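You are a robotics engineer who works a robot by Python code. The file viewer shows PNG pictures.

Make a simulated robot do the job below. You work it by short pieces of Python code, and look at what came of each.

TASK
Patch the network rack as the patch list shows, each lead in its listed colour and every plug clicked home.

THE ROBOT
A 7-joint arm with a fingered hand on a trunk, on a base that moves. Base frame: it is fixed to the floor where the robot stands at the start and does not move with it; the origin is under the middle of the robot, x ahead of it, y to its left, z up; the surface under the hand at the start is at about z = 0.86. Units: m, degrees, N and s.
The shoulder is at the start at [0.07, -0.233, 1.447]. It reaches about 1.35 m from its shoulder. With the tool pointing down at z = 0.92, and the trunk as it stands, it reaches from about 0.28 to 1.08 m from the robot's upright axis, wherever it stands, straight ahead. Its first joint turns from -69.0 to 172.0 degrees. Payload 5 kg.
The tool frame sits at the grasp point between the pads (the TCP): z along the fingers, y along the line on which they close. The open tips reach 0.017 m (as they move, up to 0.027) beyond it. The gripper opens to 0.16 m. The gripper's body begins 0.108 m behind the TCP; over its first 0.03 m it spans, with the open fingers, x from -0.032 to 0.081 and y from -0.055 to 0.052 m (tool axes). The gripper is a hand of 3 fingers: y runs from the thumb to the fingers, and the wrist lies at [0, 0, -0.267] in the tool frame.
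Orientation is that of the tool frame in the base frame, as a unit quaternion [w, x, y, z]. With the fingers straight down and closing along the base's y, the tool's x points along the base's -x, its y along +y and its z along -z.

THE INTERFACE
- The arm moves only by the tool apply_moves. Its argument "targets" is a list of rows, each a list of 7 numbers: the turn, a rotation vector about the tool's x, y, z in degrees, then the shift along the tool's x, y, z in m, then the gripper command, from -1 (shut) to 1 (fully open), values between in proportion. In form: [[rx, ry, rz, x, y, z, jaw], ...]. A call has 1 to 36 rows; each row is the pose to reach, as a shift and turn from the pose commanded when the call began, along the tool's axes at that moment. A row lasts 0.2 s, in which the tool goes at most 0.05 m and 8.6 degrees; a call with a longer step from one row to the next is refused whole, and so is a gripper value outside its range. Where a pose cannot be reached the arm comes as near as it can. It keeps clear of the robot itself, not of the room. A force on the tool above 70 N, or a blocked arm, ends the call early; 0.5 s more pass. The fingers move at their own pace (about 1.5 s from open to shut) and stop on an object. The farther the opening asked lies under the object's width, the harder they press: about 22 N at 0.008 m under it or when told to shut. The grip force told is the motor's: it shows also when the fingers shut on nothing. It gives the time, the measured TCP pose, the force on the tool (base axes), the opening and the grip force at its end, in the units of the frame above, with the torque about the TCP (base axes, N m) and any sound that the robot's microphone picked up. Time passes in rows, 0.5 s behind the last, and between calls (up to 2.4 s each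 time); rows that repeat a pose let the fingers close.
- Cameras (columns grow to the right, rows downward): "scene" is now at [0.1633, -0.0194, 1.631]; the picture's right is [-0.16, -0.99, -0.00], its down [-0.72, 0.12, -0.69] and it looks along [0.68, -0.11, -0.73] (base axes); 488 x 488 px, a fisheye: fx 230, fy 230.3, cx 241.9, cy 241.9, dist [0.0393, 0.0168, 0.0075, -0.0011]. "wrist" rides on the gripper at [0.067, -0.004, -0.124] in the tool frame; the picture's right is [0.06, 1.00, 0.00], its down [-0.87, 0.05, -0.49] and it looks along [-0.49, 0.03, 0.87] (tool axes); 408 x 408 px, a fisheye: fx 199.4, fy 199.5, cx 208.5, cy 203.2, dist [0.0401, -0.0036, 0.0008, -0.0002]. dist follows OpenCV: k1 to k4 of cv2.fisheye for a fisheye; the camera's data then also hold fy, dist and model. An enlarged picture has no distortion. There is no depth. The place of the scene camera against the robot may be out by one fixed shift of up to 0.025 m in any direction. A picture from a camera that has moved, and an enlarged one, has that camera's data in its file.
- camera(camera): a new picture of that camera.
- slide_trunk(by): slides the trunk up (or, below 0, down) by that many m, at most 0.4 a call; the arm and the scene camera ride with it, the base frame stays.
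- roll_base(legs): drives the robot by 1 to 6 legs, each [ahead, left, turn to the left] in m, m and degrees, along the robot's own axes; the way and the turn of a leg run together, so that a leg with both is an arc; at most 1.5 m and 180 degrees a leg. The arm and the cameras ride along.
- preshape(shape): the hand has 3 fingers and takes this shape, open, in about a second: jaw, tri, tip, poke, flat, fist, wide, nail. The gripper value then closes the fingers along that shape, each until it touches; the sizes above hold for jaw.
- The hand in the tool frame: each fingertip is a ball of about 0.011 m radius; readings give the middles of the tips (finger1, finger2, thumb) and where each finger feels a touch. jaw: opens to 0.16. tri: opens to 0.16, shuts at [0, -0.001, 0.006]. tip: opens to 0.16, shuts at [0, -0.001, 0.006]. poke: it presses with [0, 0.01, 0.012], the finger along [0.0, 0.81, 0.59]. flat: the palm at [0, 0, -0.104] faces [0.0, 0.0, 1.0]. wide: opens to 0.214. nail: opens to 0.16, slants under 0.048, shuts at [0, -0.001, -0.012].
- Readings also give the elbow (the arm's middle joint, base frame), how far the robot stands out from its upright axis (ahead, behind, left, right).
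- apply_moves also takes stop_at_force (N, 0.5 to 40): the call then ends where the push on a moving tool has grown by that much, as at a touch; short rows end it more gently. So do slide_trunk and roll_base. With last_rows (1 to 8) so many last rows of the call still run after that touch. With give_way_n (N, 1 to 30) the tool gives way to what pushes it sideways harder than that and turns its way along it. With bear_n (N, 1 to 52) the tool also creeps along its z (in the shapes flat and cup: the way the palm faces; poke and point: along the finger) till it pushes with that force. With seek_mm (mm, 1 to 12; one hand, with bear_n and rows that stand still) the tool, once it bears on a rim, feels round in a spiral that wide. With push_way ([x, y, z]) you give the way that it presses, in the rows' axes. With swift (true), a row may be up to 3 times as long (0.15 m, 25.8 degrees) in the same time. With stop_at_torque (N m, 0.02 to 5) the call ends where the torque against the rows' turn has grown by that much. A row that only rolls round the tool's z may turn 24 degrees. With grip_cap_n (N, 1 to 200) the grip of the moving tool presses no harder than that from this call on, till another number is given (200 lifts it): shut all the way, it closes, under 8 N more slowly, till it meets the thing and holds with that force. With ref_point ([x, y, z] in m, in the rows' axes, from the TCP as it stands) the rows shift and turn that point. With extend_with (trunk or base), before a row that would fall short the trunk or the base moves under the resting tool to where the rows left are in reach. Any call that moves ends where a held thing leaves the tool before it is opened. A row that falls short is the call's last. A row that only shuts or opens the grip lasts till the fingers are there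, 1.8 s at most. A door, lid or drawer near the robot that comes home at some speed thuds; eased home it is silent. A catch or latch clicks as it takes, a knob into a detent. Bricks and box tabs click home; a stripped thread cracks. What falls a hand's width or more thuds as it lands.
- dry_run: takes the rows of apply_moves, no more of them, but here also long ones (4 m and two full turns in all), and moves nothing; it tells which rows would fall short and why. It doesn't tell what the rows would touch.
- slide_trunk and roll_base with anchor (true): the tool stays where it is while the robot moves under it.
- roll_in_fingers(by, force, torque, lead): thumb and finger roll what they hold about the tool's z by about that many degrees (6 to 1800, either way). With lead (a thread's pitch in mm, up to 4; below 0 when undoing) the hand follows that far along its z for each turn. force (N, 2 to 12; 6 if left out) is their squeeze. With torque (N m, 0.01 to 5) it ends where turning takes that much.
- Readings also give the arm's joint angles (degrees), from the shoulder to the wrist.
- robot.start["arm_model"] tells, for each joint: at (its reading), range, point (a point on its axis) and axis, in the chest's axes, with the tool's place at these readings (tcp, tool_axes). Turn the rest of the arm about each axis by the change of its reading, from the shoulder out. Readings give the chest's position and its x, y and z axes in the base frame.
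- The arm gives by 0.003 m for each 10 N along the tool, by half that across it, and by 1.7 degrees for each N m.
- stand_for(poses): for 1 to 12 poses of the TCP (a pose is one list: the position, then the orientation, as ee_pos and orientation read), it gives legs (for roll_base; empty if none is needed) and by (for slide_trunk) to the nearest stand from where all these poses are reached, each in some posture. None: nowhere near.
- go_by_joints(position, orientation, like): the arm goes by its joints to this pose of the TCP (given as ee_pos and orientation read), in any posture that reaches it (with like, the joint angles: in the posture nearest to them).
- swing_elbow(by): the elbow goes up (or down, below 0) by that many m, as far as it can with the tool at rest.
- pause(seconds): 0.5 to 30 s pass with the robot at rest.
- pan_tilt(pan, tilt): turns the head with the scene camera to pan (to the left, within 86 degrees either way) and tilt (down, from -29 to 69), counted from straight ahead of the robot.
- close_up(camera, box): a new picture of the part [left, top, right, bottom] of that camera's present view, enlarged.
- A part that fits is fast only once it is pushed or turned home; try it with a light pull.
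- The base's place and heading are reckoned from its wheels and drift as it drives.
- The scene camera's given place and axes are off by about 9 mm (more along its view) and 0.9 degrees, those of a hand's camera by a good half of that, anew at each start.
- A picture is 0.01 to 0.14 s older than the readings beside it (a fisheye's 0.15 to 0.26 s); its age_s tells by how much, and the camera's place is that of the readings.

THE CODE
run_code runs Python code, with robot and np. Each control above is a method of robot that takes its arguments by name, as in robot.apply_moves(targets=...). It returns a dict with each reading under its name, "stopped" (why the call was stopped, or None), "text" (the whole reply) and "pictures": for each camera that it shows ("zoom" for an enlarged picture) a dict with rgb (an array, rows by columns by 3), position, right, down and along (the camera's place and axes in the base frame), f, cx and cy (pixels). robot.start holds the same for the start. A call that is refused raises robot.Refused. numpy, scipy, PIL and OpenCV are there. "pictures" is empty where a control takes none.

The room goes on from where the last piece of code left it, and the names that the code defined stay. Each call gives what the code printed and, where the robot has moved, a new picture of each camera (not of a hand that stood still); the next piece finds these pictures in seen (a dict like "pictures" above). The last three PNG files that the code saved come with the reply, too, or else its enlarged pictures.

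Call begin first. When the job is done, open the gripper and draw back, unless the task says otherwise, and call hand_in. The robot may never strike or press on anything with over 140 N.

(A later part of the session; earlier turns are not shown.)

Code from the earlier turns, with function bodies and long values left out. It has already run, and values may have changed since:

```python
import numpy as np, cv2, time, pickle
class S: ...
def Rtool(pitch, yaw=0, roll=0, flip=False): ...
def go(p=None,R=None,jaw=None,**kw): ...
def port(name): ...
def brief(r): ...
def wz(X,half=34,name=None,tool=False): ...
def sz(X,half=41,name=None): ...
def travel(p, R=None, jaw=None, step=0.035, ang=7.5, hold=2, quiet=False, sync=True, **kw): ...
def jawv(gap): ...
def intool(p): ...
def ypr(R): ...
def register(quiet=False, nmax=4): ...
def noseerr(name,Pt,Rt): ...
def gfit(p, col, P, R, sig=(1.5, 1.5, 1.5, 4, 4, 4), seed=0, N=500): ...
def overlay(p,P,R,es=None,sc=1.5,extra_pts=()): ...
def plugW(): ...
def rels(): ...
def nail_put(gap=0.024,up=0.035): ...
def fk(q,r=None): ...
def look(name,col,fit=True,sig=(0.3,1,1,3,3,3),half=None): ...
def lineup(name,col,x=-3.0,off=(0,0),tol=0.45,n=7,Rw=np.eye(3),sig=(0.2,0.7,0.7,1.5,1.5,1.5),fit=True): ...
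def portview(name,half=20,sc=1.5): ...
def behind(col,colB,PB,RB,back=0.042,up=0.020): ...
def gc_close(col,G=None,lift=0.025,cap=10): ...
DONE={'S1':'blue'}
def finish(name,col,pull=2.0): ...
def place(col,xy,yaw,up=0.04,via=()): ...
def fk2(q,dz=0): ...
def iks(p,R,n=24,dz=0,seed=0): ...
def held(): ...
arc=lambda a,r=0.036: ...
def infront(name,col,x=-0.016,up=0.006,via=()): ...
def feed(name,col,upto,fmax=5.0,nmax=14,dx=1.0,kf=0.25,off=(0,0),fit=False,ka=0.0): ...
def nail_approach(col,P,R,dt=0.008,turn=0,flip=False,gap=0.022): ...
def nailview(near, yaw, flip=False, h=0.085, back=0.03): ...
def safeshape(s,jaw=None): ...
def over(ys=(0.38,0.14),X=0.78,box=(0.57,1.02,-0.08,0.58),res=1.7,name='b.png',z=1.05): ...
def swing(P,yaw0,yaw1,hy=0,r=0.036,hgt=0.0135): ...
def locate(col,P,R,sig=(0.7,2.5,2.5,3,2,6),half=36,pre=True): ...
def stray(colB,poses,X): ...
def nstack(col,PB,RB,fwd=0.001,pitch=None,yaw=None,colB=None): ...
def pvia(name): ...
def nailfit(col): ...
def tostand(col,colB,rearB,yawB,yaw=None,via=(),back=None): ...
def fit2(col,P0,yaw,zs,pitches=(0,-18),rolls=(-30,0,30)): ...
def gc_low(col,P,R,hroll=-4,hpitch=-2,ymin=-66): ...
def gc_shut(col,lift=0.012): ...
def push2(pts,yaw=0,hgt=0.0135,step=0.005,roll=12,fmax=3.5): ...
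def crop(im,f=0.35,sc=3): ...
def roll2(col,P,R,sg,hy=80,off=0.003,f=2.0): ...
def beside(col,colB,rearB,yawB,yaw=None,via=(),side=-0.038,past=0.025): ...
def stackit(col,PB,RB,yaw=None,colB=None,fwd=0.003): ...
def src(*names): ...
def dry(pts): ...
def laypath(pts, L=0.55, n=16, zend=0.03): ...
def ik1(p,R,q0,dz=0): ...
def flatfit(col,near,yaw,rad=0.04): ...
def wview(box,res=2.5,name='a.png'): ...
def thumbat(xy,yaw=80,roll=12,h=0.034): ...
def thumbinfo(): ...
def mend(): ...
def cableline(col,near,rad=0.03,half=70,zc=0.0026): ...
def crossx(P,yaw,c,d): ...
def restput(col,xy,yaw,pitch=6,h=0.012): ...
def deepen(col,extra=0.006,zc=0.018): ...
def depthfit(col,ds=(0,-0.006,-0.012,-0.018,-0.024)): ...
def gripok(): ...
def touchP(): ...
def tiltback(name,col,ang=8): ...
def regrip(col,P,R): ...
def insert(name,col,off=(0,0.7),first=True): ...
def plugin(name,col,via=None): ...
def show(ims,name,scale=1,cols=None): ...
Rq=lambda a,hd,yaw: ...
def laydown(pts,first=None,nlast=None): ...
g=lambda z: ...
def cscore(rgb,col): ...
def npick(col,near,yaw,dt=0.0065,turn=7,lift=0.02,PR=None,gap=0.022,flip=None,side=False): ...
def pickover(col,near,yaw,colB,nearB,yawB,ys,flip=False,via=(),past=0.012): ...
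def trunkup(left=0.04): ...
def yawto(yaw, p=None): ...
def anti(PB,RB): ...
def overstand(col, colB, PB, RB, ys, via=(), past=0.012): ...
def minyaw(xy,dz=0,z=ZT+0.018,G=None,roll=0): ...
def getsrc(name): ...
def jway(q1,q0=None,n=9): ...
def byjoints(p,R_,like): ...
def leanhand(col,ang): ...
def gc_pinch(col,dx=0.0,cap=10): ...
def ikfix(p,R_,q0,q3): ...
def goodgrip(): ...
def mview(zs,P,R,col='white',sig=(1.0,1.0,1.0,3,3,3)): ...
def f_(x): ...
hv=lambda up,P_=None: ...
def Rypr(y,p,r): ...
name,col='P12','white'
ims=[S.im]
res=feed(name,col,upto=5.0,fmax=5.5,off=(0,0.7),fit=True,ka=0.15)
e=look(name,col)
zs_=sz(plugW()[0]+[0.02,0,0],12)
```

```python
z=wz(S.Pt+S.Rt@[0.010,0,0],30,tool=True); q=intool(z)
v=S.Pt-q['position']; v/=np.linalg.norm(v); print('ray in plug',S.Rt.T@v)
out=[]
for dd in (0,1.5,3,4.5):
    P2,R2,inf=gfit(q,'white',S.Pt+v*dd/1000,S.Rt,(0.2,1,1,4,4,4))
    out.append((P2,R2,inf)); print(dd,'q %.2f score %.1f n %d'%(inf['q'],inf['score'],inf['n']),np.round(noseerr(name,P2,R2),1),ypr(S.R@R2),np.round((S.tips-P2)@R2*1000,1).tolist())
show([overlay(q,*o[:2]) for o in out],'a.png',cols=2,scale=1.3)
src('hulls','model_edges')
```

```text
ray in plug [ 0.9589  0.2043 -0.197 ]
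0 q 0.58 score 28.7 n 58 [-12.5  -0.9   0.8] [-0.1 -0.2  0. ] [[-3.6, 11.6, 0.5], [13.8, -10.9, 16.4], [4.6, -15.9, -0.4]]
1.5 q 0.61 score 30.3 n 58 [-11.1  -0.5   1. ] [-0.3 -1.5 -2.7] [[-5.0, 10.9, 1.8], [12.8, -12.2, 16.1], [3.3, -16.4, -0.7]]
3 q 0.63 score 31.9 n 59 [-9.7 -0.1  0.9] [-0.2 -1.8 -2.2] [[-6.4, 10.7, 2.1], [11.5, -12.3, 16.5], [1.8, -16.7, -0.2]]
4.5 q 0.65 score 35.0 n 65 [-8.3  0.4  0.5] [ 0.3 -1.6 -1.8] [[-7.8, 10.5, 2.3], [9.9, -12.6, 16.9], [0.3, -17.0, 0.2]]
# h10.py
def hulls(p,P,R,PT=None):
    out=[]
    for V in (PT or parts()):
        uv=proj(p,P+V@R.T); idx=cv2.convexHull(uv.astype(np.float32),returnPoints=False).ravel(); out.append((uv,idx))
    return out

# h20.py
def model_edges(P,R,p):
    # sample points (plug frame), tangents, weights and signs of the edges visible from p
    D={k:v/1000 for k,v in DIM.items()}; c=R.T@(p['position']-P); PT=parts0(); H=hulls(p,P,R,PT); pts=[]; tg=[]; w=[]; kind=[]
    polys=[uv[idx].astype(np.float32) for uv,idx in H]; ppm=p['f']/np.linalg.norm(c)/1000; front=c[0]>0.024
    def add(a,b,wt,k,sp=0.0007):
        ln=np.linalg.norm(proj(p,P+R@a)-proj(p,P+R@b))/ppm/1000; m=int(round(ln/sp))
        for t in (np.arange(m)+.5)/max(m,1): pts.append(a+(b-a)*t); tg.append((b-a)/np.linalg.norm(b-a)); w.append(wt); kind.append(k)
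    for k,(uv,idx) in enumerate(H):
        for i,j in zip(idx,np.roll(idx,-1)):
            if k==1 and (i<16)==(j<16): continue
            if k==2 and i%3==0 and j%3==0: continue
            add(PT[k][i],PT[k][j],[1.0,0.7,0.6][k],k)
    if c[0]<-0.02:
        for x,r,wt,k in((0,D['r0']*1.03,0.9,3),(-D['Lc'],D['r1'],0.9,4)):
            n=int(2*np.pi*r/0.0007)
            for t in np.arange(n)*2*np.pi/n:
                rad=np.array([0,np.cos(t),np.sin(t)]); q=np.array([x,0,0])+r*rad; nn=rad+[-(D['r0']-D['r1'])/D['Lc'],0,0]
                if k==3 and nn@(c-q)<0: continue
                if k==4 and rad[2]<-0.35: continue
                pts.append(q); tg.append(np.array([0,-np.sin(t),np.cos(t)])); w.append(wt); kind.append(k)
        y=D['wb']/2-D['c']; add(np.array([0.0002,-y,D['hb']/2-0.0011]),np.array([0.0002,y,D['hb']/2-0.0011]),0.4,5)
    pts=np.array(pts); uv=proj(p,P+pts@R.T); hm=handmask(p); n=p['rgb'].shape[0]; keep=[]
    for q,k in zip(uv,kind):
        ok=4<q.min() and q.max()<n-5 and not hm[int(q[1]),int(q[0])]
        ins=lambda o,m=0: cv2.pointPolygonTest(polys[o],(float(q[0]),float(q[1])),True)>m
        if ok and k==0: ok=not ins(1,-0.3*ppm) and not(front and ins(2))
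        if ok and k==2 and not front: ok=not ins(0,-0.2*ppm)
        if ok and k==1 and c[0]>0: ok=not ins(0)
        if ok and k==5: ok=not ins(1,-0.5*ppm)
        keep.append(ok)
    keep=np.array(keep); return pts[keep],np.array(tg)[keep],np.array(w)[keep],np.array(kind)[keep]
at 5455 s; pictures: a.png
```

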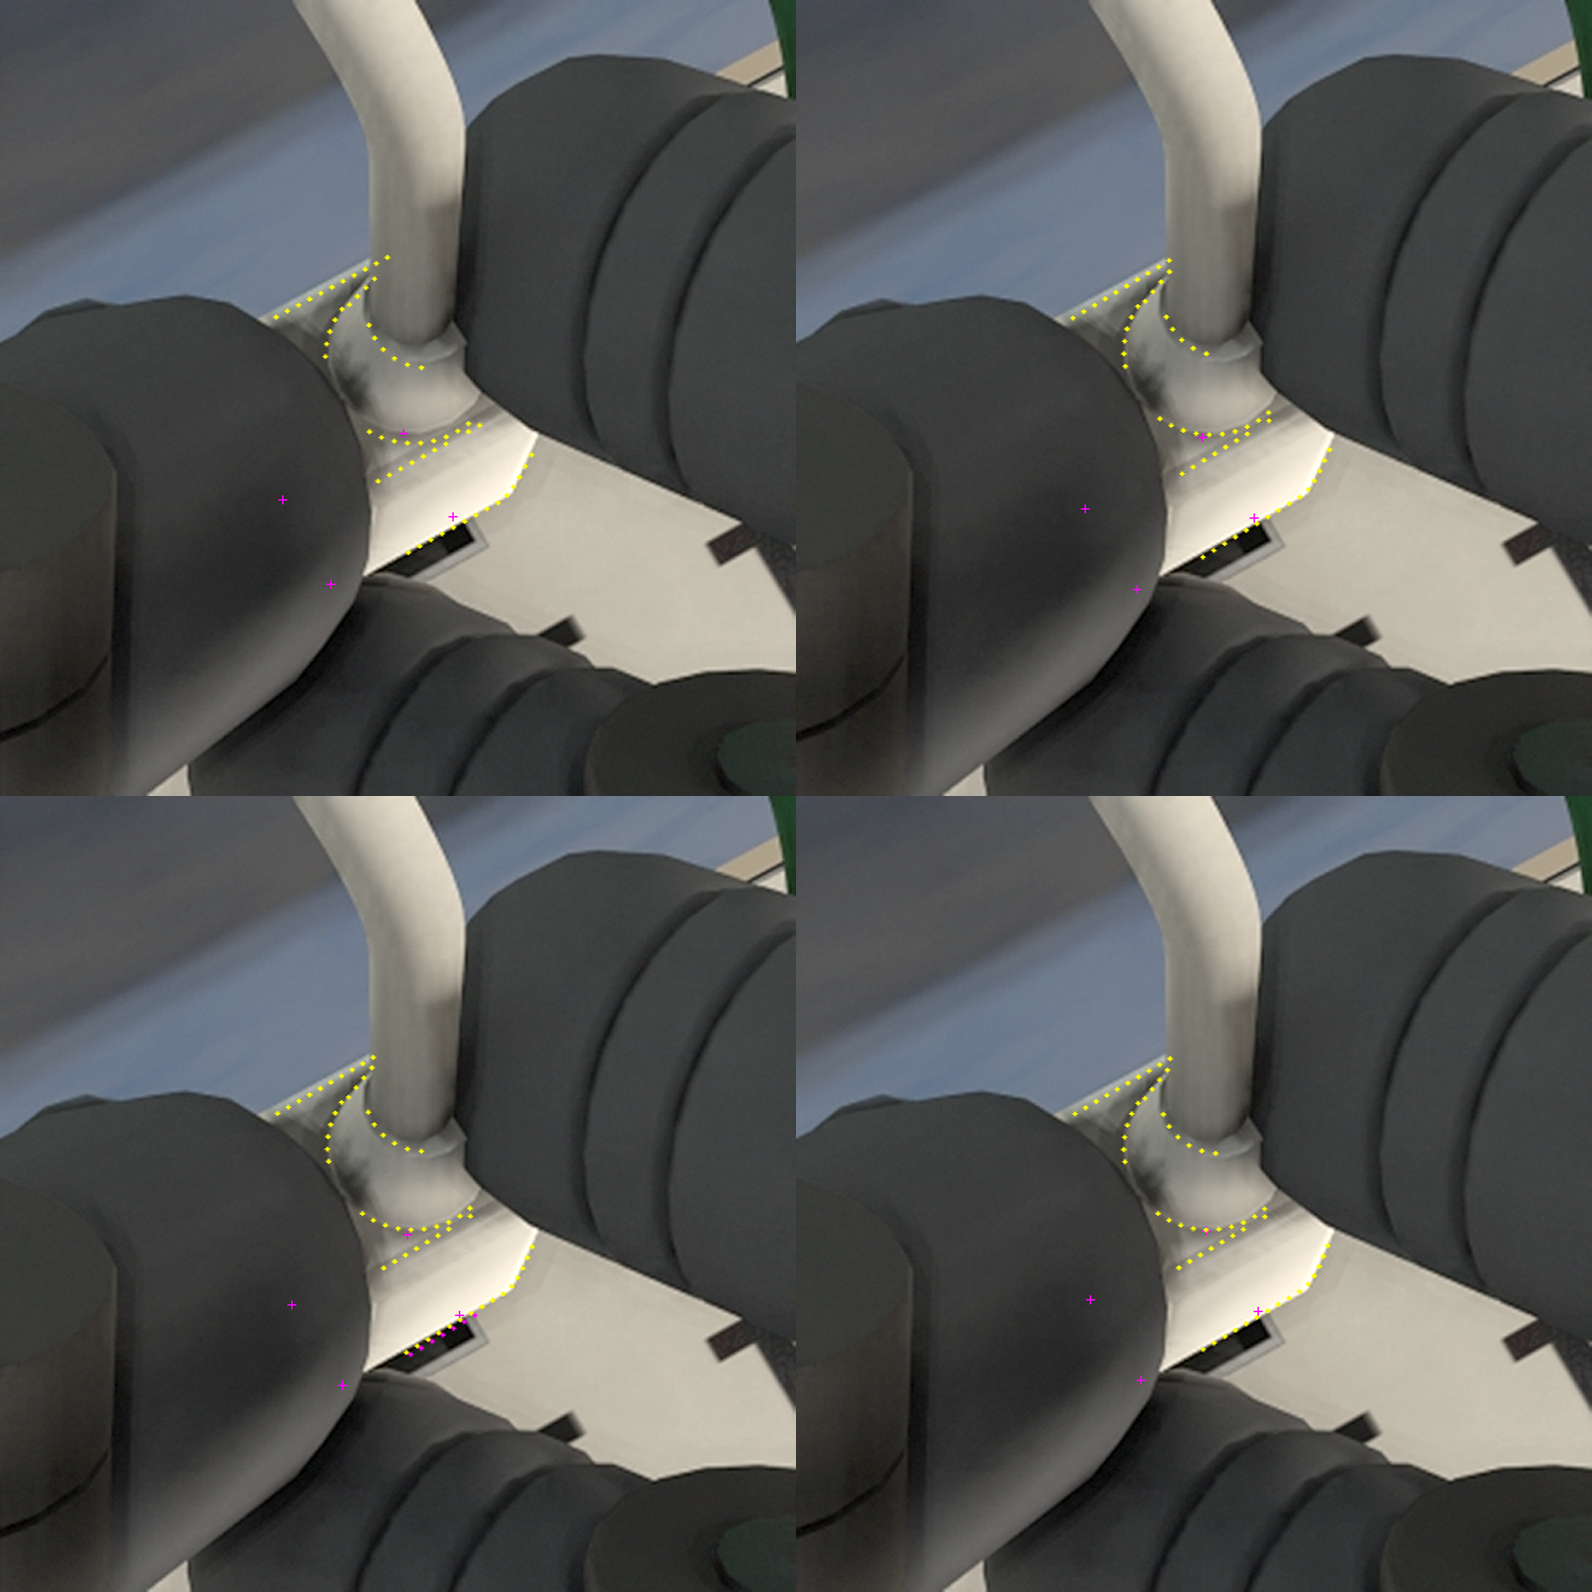

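```python
P2,R2,inf=gfit(q,'white',S.Pt+v*0.0036,S.Rt,(0.2,1,1,4,4,4)); S.Pt,S.Rt,S.fit=P2,R2,inf
print(inf['q'],np.round(noseerr(name,P2,R2),1),ypr(S.R@R2))
lineup(name,col,x=-4,off=(0,0.7),tol=1.5,n=2); print(gripok())
lineup(name,col,x=-2.5,off=(0,0.7),tol=0.6,n=4)
print(np.round((S.tips-S.Pt)@S.Rt*1000,1).tolist(),rels())
zs_=sz(port(name)-[0.012,0,0],12)
show([S.im,zs_],'a.png',scale=1.5)
```

```text
0.6423950238620015 [-9.1  0.2  0.6] [ 0.2 -1.5 -2.2]
  line [-9.1  0.2  0.8] [ 0.1 -1.7 -2.5] F [ 0.3 -0.   0.4] reg 22 q 0.63
  line [-3.9 -0.1  1.1] [ 0.  -0.3 -0.2] F [ 0.2  0.1 -0. ] reg 16 q 0.66
True
  line [-3.9 -0.1  1.1] [ 0.1 -0.3 -0.3] F [ 0.2  0.1 -0. ] reg 17 q 0.66
  line [-2.8 -0.3  0.5] [ 0.1 -0.4 -0.6] F [-0.3  0.3 -0.3] reg 17 q 0.66
[[-7.0, 10.6, 2.4], [10.8, -12.8, 16.4], [1.1, -16.8, -0.3]] [[-5.3, -5.3, 0.6], None, [1.7, 7.4, 3.0]]
at 5456 s; pictures: scene, wrist, a.png
```

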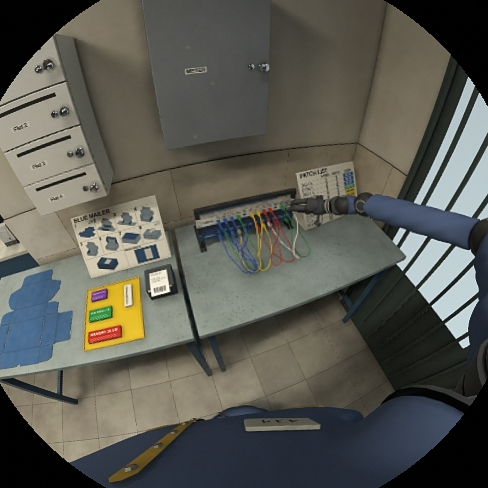

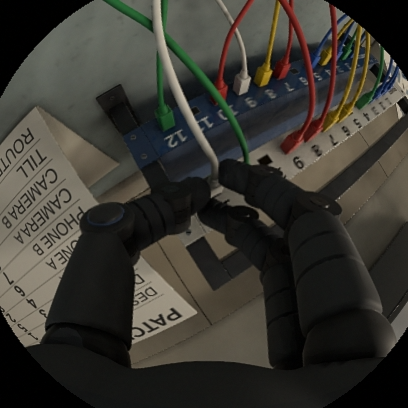

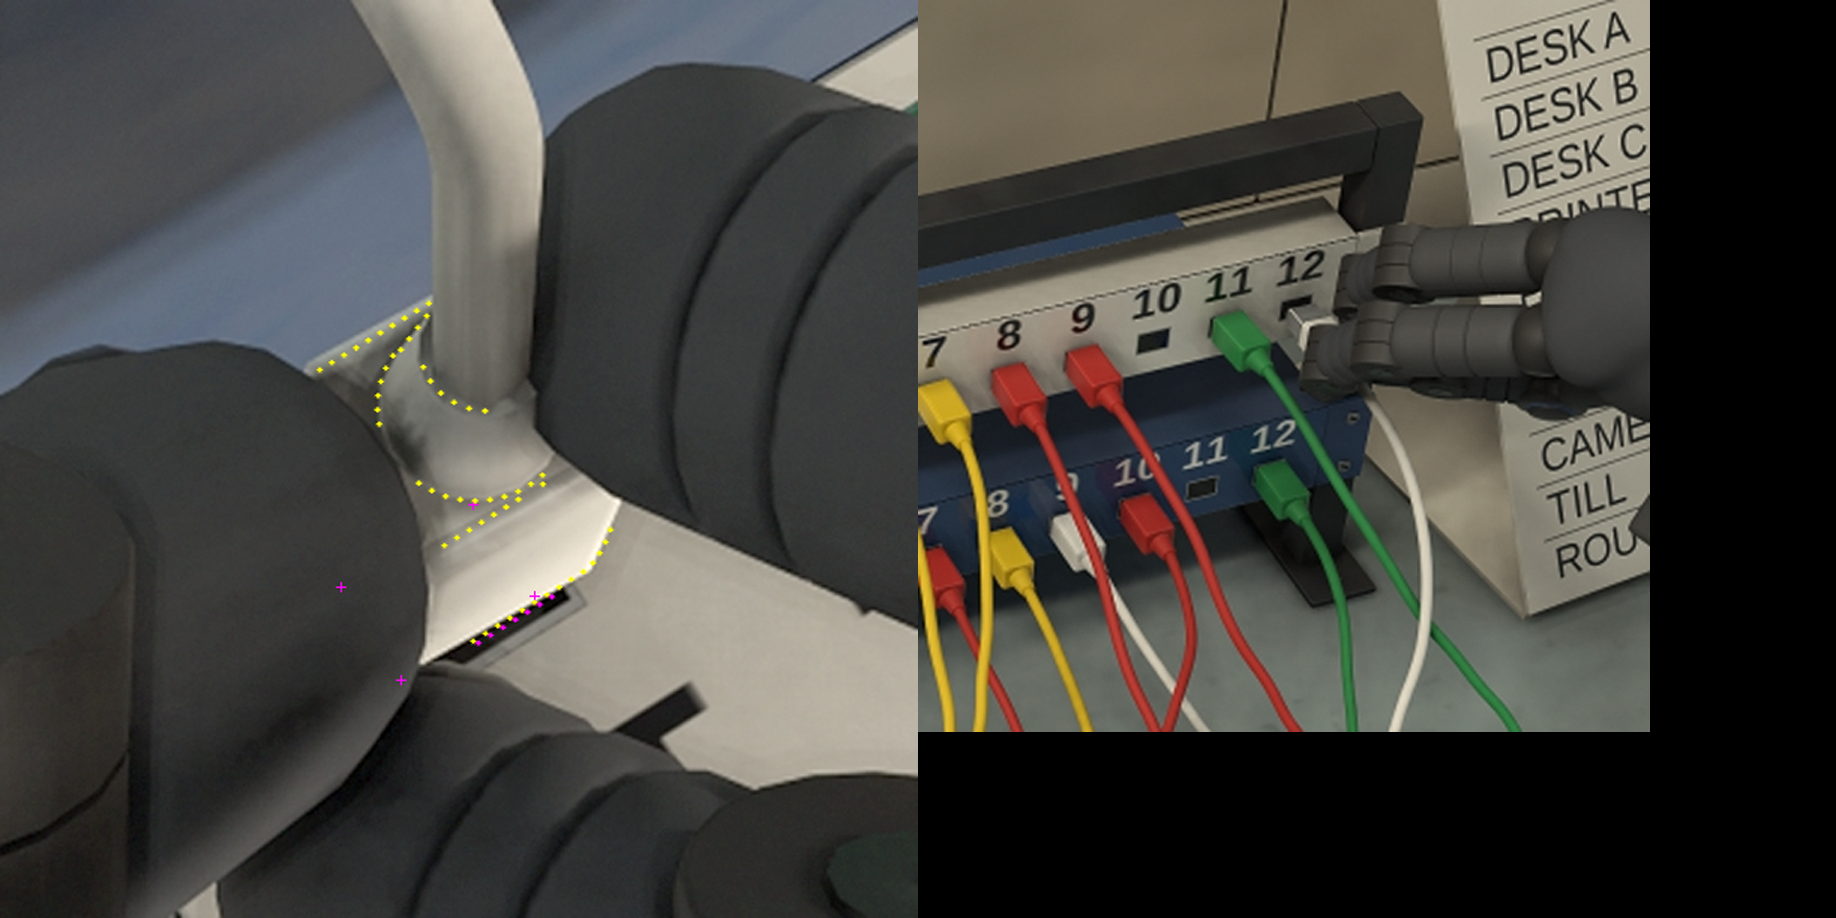

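```python
res=feed(name,col,upto=5.0,fmax=5.0,off=(0,0.9),fit=True,ka=0.15); e=noseerr(name,S.Pt,S.Rt)
print(res,e,np.round((S.tips-S.Pt)@S.Rt*1000,1).tolist(),rels(),S.fit['q'])
show([S.im,sz(port(name)-[0.012,0,0],20)],'a.png',scale=1.5)
```

```text
feed mm/N -1.8/-0.4 -0.8/-0.1 -0.2/0.1 1.5/0.4 1.9/0.4 2.8/2.8 3.6/3.2 4.2/4.5 6.6/4.2 -> deep nose [6.6 0.6 0.5] [-0.4 -0.2  1.2] F [-4.2 -1.   0.3] []
deep [6.5885 0.6079 0.5406] [[-7.3, 10.6, 2.1], [10.6, -12.1, 17.0], [1.0, -16.8, 0.3]] [[-4.6, -6.3, 0.8], None, [2.4, 7.9, 3.2]] 0.6686897737009562
at 5463 s; pictures: scene, wrist, a.png
```

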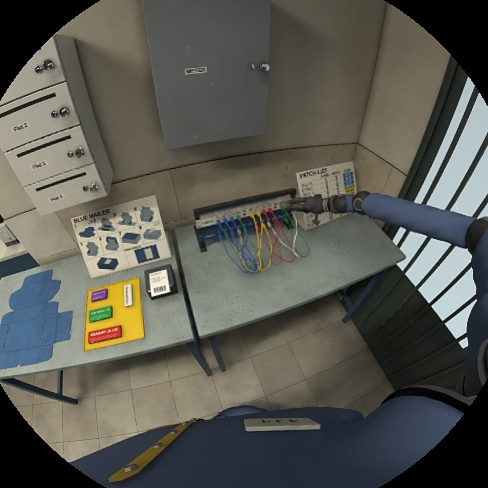

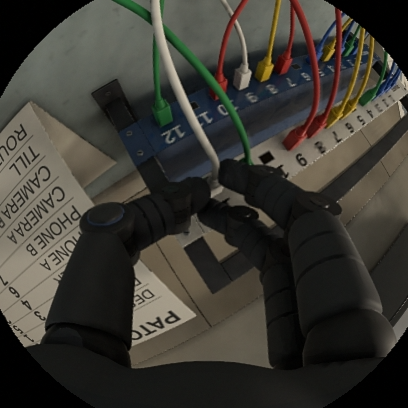

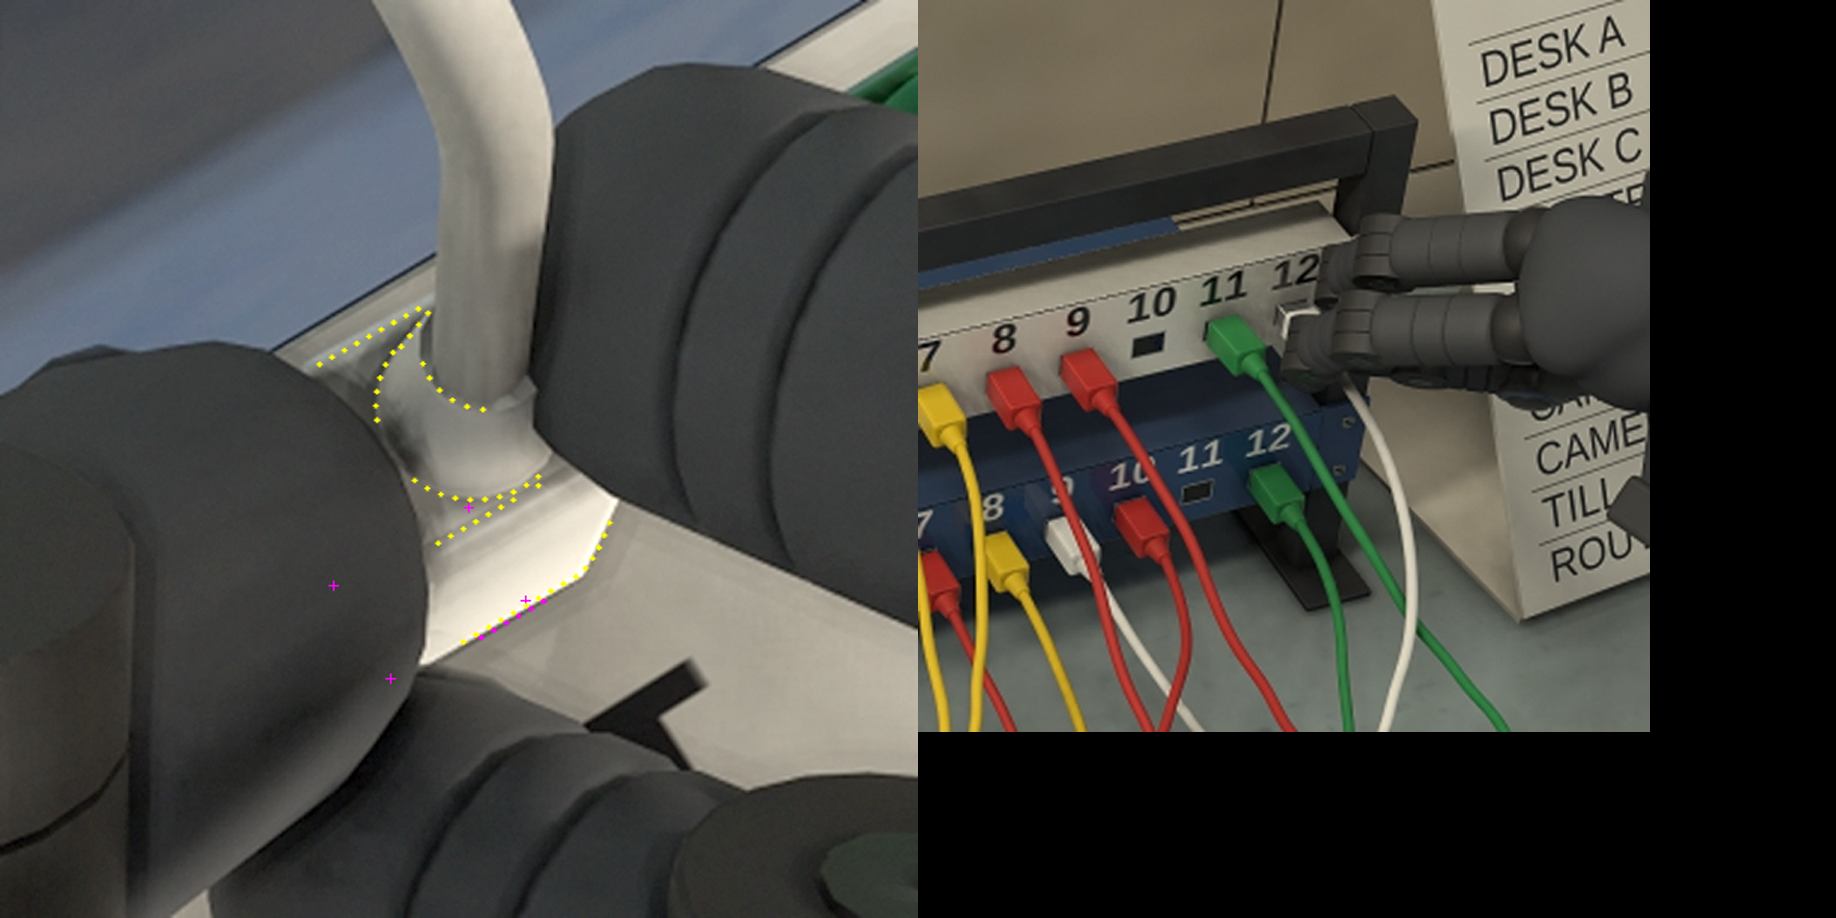

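```python
go(jaw=jawv(0.001),hold=1,grip_cap_n=14,quiet=True); print(brief(S.r),rels())
res=feed(name,col,upto=15.5,fmax=16,off=(0,0.7),fit=True,ka=0.15,nmax=14,dx=1.4)
print(res,np.round((S.tips-S.Pt)@S.Rt*1000,1).tolist(),rels(),S.fit['q'])
ims=[S.im]
if res=='snap':
    ok=finish(name,col); print('finish',ok); ims.append(S.im)
ims.append(sz(port(name)-[0.012,0,0],20))
show(ims,'a.png')
```

```text
p=[0.9664 0.0673 1.0212] F=[-3.5 -1.1  0. ] M=[0.   0.03 0.02] gap=0.0000 g=13.9 elbY=-0.14 stop=None [[-5.3, -5.6, 1.2], None, [1.4, 6.3, 2.7]]
  feed mm/N 6.8/4.1 7.4/5.6 8.1/7.4 8.8/8.8 9.3/10.9 11.5/9.4 12.0/8.1 13.6/9.4 -> snap nose [13.6  0.7  0.4] [ 0.8 -0.5  0.4] F [-9.4  0.2  0.2] ['heard: snap']
snap [[-7.1, 10.5, 2.1], [9.6, -13.7, 16.6], [-0.3, -16.5, 1.6]] [[-4.1, -4.4, 0.8], None, [1.7, 6.2, 3.4]] 0.6802691021065805
 pull 2.4 N nose [12.3  0.2  0.8] after 7 steps []
plug [0.975  0.0769 1.015 ] ypr [0.4 0.9 0.4] q 0.59
 seated rear [-25.   -0.4   1. ] [0.4 0.  0.1]
finish True
at 5478 s; pictures: scene, wrist, a.png
```

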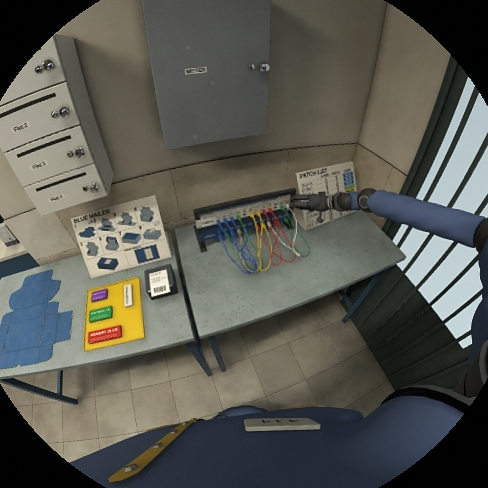

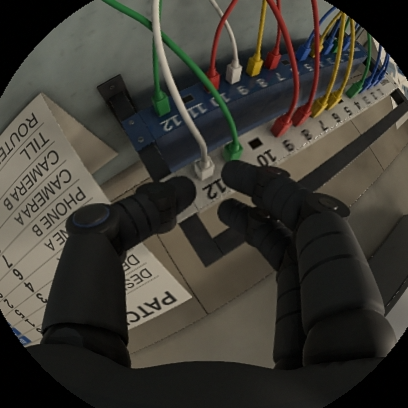

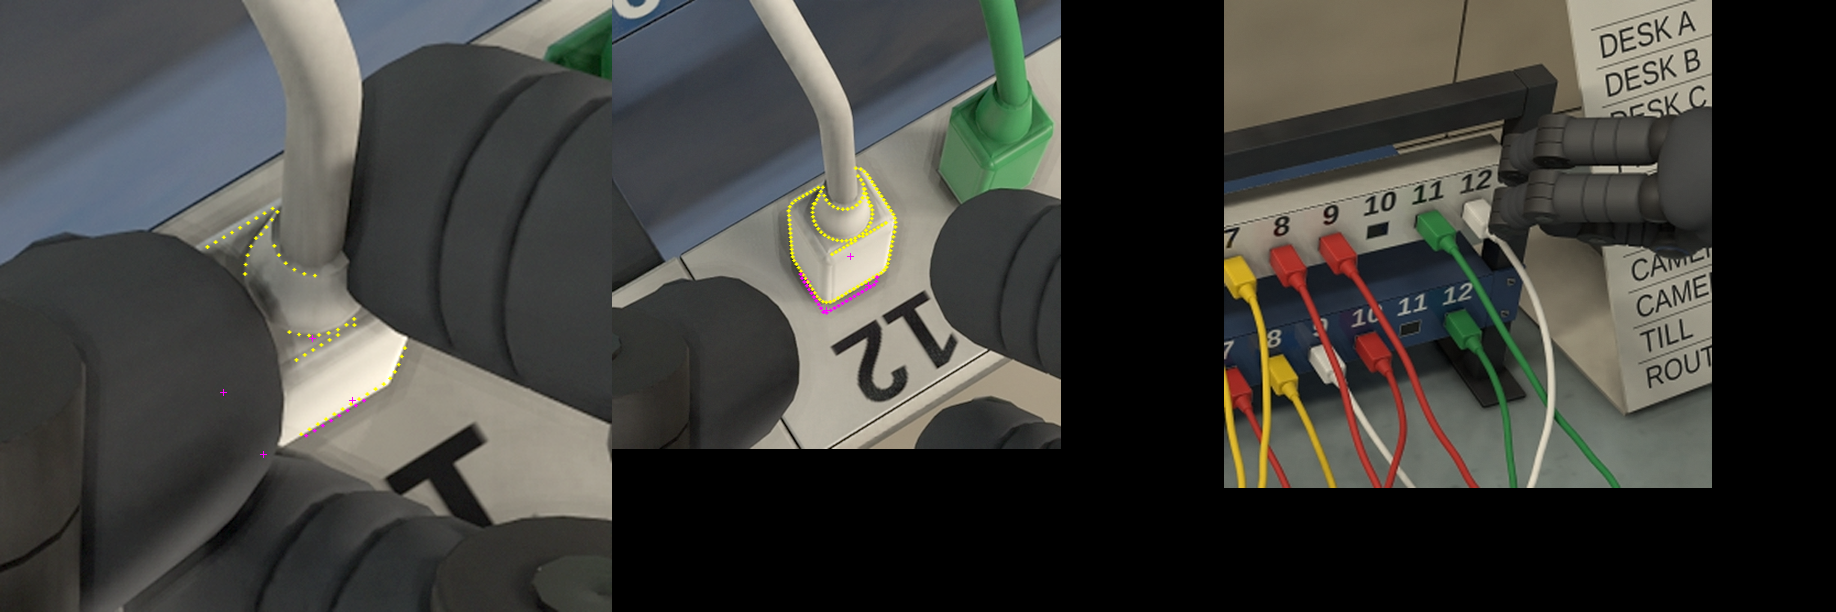

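```python
travel([0.90,port('P12')[1]-0.012,1.09],S.cR,step=0.012,quiet=True)
travel([0.85,port('P12')[1]-0.01,1.13],Rtool(10),jaw=jawv(0.05))
print(DONE,len(DONE))
a=sz([0.93,0.33,0.95],41); b=sz([0.93,0.16,0.95],41); 
show([a,b],'a.png',scale=1.9)
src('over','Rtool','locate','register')
```

```text
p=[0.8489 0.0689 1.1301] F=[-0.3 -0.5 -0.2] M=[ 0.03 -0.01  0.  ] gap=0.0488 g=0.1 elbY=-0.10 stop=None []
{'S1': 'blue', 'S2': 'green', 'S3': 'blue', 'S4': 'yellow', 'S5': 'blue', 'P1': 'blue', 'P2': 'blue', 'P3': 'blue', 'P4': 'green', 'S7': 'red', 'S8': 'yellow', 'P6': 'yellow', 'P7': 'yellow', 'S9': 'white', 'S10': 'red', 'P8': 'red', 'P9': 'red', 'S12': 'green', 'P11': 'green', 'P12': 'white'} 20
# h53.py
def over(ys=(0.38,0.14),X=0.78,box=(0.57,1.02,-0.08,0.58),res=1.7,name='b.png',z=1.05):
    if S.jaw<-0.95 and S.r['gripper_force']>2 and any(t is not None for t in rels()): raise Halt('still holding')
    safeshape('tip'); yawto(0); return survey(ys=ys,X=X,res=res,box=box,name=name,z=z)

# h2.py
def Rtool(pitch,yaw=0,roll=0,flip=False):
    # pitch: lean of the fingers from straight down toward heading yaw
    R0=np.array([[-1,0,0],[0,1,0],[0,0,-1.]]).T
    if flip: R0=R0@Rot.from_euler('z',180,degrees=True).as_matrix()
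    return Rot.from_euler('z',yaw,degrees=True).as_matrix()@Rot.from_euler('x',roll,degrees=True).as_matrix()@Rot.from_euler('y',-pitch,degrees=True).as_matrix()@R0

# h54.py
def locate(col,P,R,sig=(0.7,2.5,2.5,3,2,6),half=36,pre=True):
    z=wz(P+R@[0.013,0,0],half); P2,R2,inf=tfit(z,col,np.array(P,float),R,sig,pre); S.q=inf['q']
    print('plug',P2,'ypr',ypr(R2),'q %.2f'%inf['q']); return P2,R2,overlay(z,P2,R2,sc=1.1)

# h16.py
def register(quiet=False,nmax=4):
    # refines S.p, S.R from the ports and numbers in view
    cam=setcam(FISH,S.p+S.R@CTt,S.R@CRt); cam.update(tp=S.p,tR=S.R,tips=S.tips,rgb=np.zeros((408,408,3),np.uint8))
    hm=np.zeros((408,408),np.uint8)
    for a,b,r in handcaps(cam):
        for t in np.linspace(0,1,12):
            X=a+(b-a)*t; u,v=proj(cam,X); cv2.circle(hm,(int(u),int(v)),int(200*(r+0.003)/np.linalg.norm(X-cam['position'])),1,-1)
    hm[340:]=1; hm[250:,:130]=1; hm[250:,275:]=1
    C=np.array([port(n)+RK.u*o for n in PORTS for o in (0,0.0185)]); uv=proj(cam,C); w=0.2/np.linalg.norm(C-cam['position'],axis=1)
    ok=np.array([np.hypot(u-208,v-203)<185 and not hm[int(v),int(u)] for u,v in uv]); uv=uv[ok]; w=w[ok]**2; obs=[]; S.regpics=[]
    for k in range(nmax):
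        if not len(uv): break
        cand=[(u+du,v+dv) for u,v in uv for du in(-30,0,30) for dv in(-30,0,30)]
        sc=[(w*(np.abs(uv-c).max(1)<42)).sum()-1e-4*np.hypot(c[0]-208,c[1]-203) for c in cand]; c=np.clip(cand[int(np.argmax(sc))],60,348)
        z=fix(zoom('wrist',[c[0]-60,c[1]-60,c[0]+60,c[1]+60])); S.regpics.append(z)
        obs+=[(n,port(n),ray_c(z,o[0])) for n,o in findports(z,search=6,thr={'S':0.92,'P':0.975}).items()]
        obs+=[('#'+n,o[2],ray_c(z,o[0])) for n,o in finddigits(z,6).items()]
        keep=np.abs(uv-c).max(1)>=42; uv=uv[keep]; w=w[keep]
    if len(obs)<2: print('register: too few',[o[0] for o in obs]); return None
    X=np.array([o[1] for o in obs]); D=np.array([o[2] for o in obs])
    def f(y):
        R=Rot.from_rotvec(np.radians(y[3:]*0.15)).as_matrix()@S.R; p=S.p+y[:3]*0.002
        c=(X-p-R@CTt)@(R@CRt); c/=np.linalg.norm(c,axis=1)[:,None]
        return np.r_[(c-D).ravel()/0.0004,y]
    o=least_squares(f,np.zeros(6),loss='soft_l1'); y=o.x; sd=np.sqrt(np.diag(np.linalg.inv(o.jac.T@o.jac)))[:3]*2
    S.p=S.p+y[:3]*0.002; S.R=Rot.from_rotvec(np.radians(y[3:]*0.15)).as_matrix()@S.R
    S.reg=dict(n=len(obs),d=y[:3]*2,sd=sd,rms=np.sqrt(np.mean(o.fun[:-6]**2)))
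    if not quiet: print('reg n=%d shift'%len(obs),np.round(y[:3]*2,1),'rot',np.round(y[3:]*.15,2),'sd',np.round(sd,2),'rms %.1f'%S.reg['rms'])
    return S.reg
at 5483 s; pictures: scene, wrist, a.png
```

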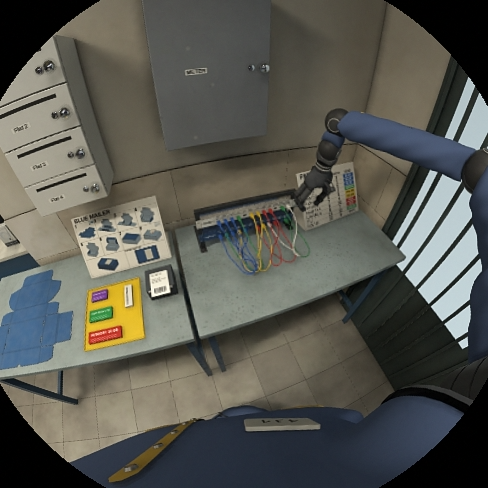

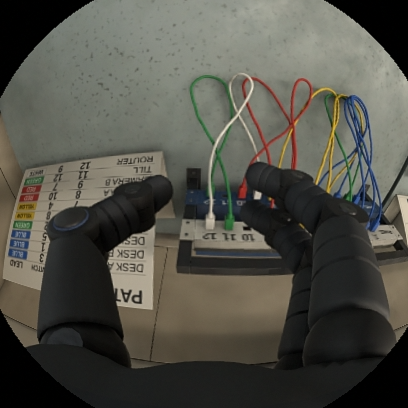

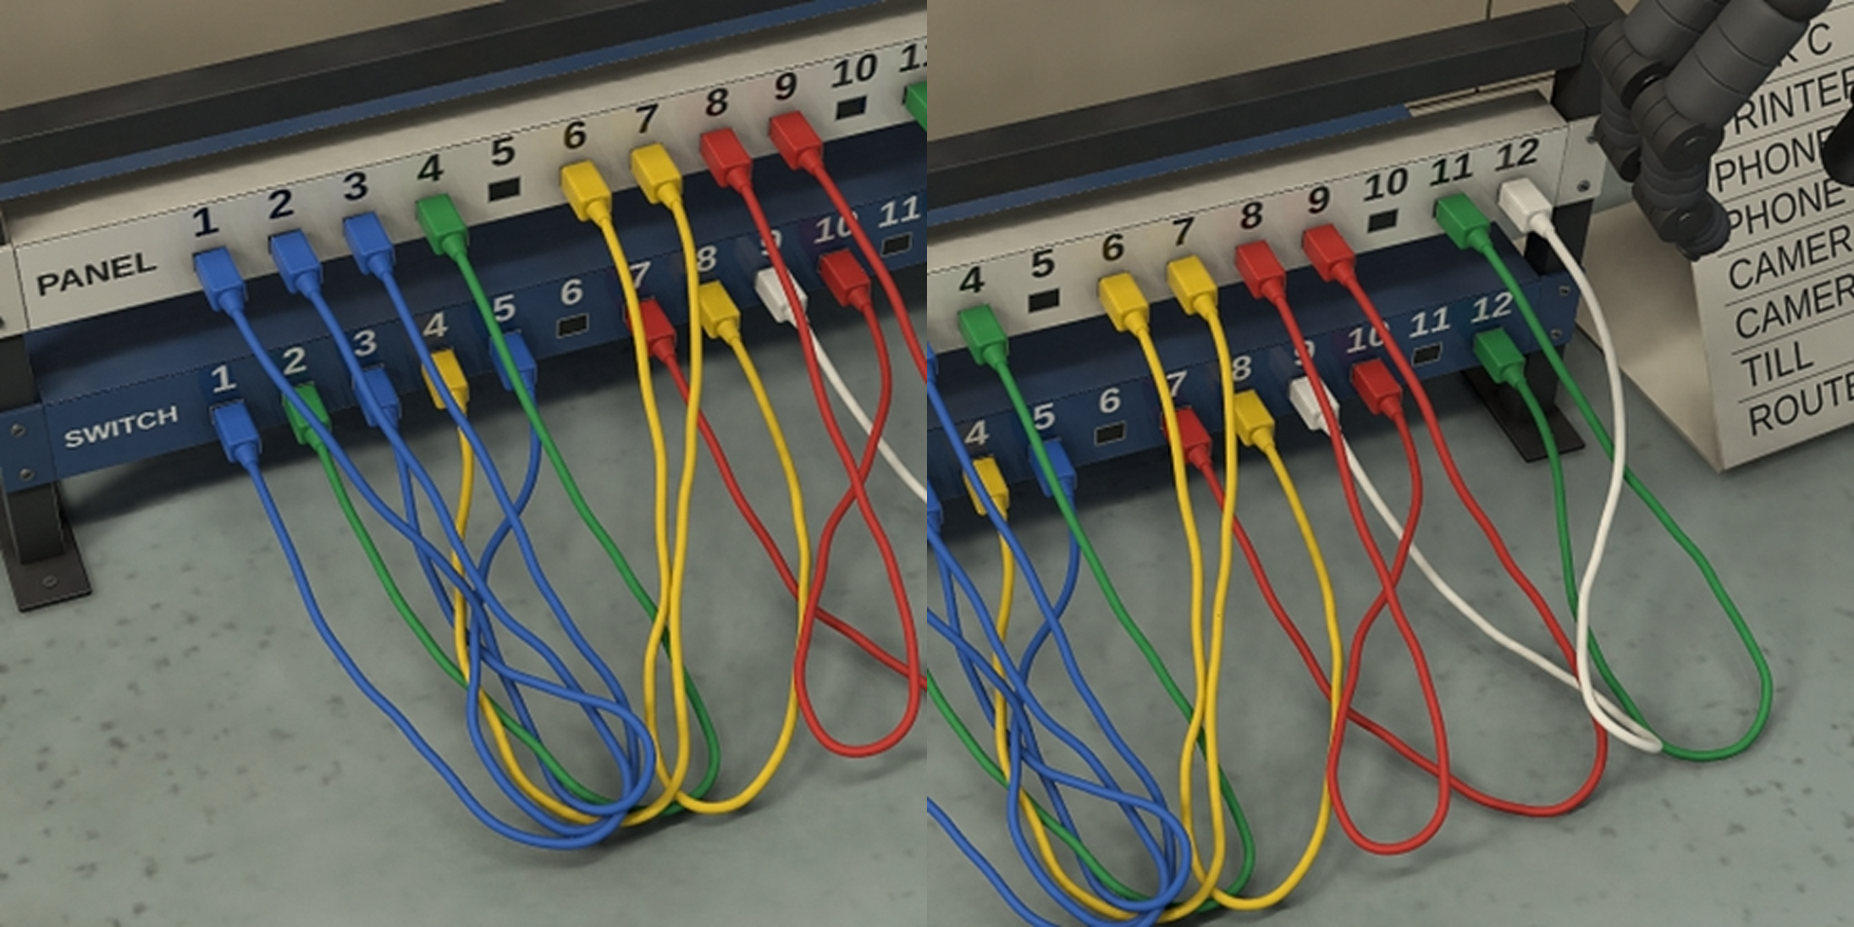

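```python
travel([0.84,0.33,1.12],Rtool(10),jaw=jawv(0.12))
register()
def rot(z): return np.ascontiguousarray(z['rgb'][::-1,::-1])
z1=wz([0.84,0.31,0.87],55); z2=wz([0.93,0.35,0.93],55)
show([rot(z1),rot(z2)],'a.png',scale=2.3)
```

```text
p=[0.8416 0.3268 1.1235] F=[-0.2  0.2 -0.2] M=[ 0.02 -0.   -0.02] gap=0.1182 g=0.0 elbY=0.00 stop=None []
reg n=25 shift [-1.1  2.  -0.6] rot [ 0.02 -0.02  0.06] sd [0.2  0.22 0.17] rms 0.4
at 5486 s; pictures: scene, wrist, a.png
```

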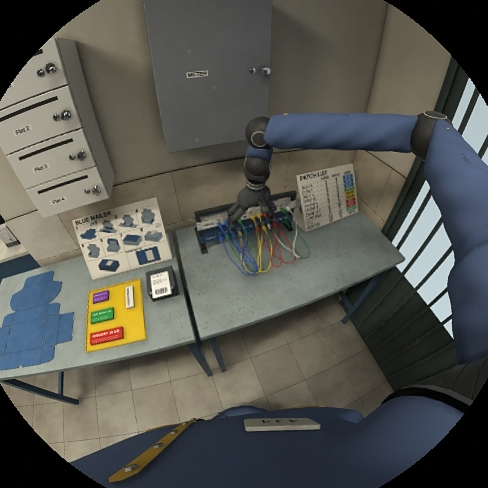

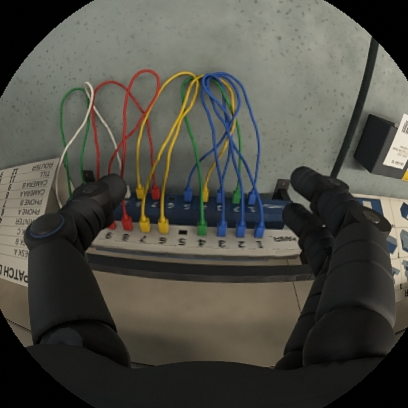

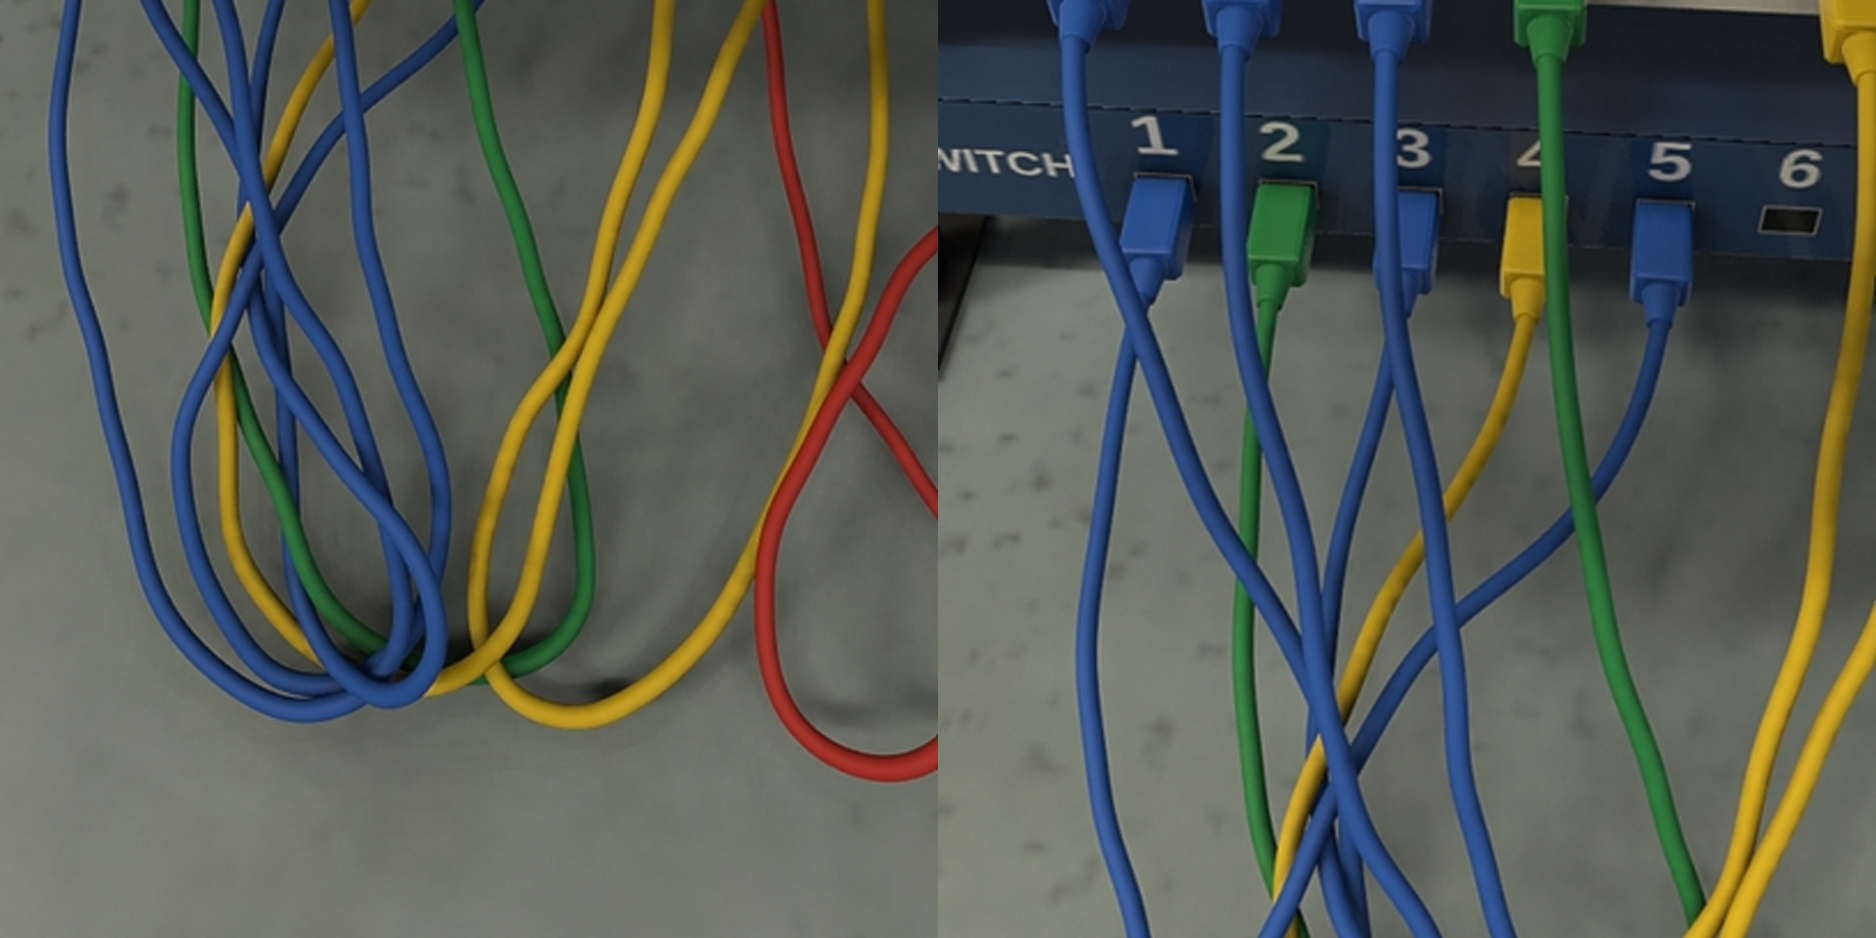

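```python
views=[]
def shot(X,half=62):
    z=wz(X,half); views.append(z); return rot(z)
ims=[shot([0.875,0.35,0.92])]
travel([0.84,0.43,1.12],Rtool(10),quiet=True); ims.append(shot([0.875,0.35,0.92]))
travel([0.84,0.52,1.10],Rtool(10),quiet=True); ims.append(shot([0.875,0.35,0.92]))
print(brief(S.r))
show(ims[1:],'a.png',scale=2.3)
```

```text
p=[0.8372 0.5209 1.097 ] F=[-0.1  0.4 -0.1] M=[0.01 0.01 0.02] gap=0.1182 g=0.1 elbY=0.14 stop=None
at 5488 s; pictures: scene, wrist, a.png
```

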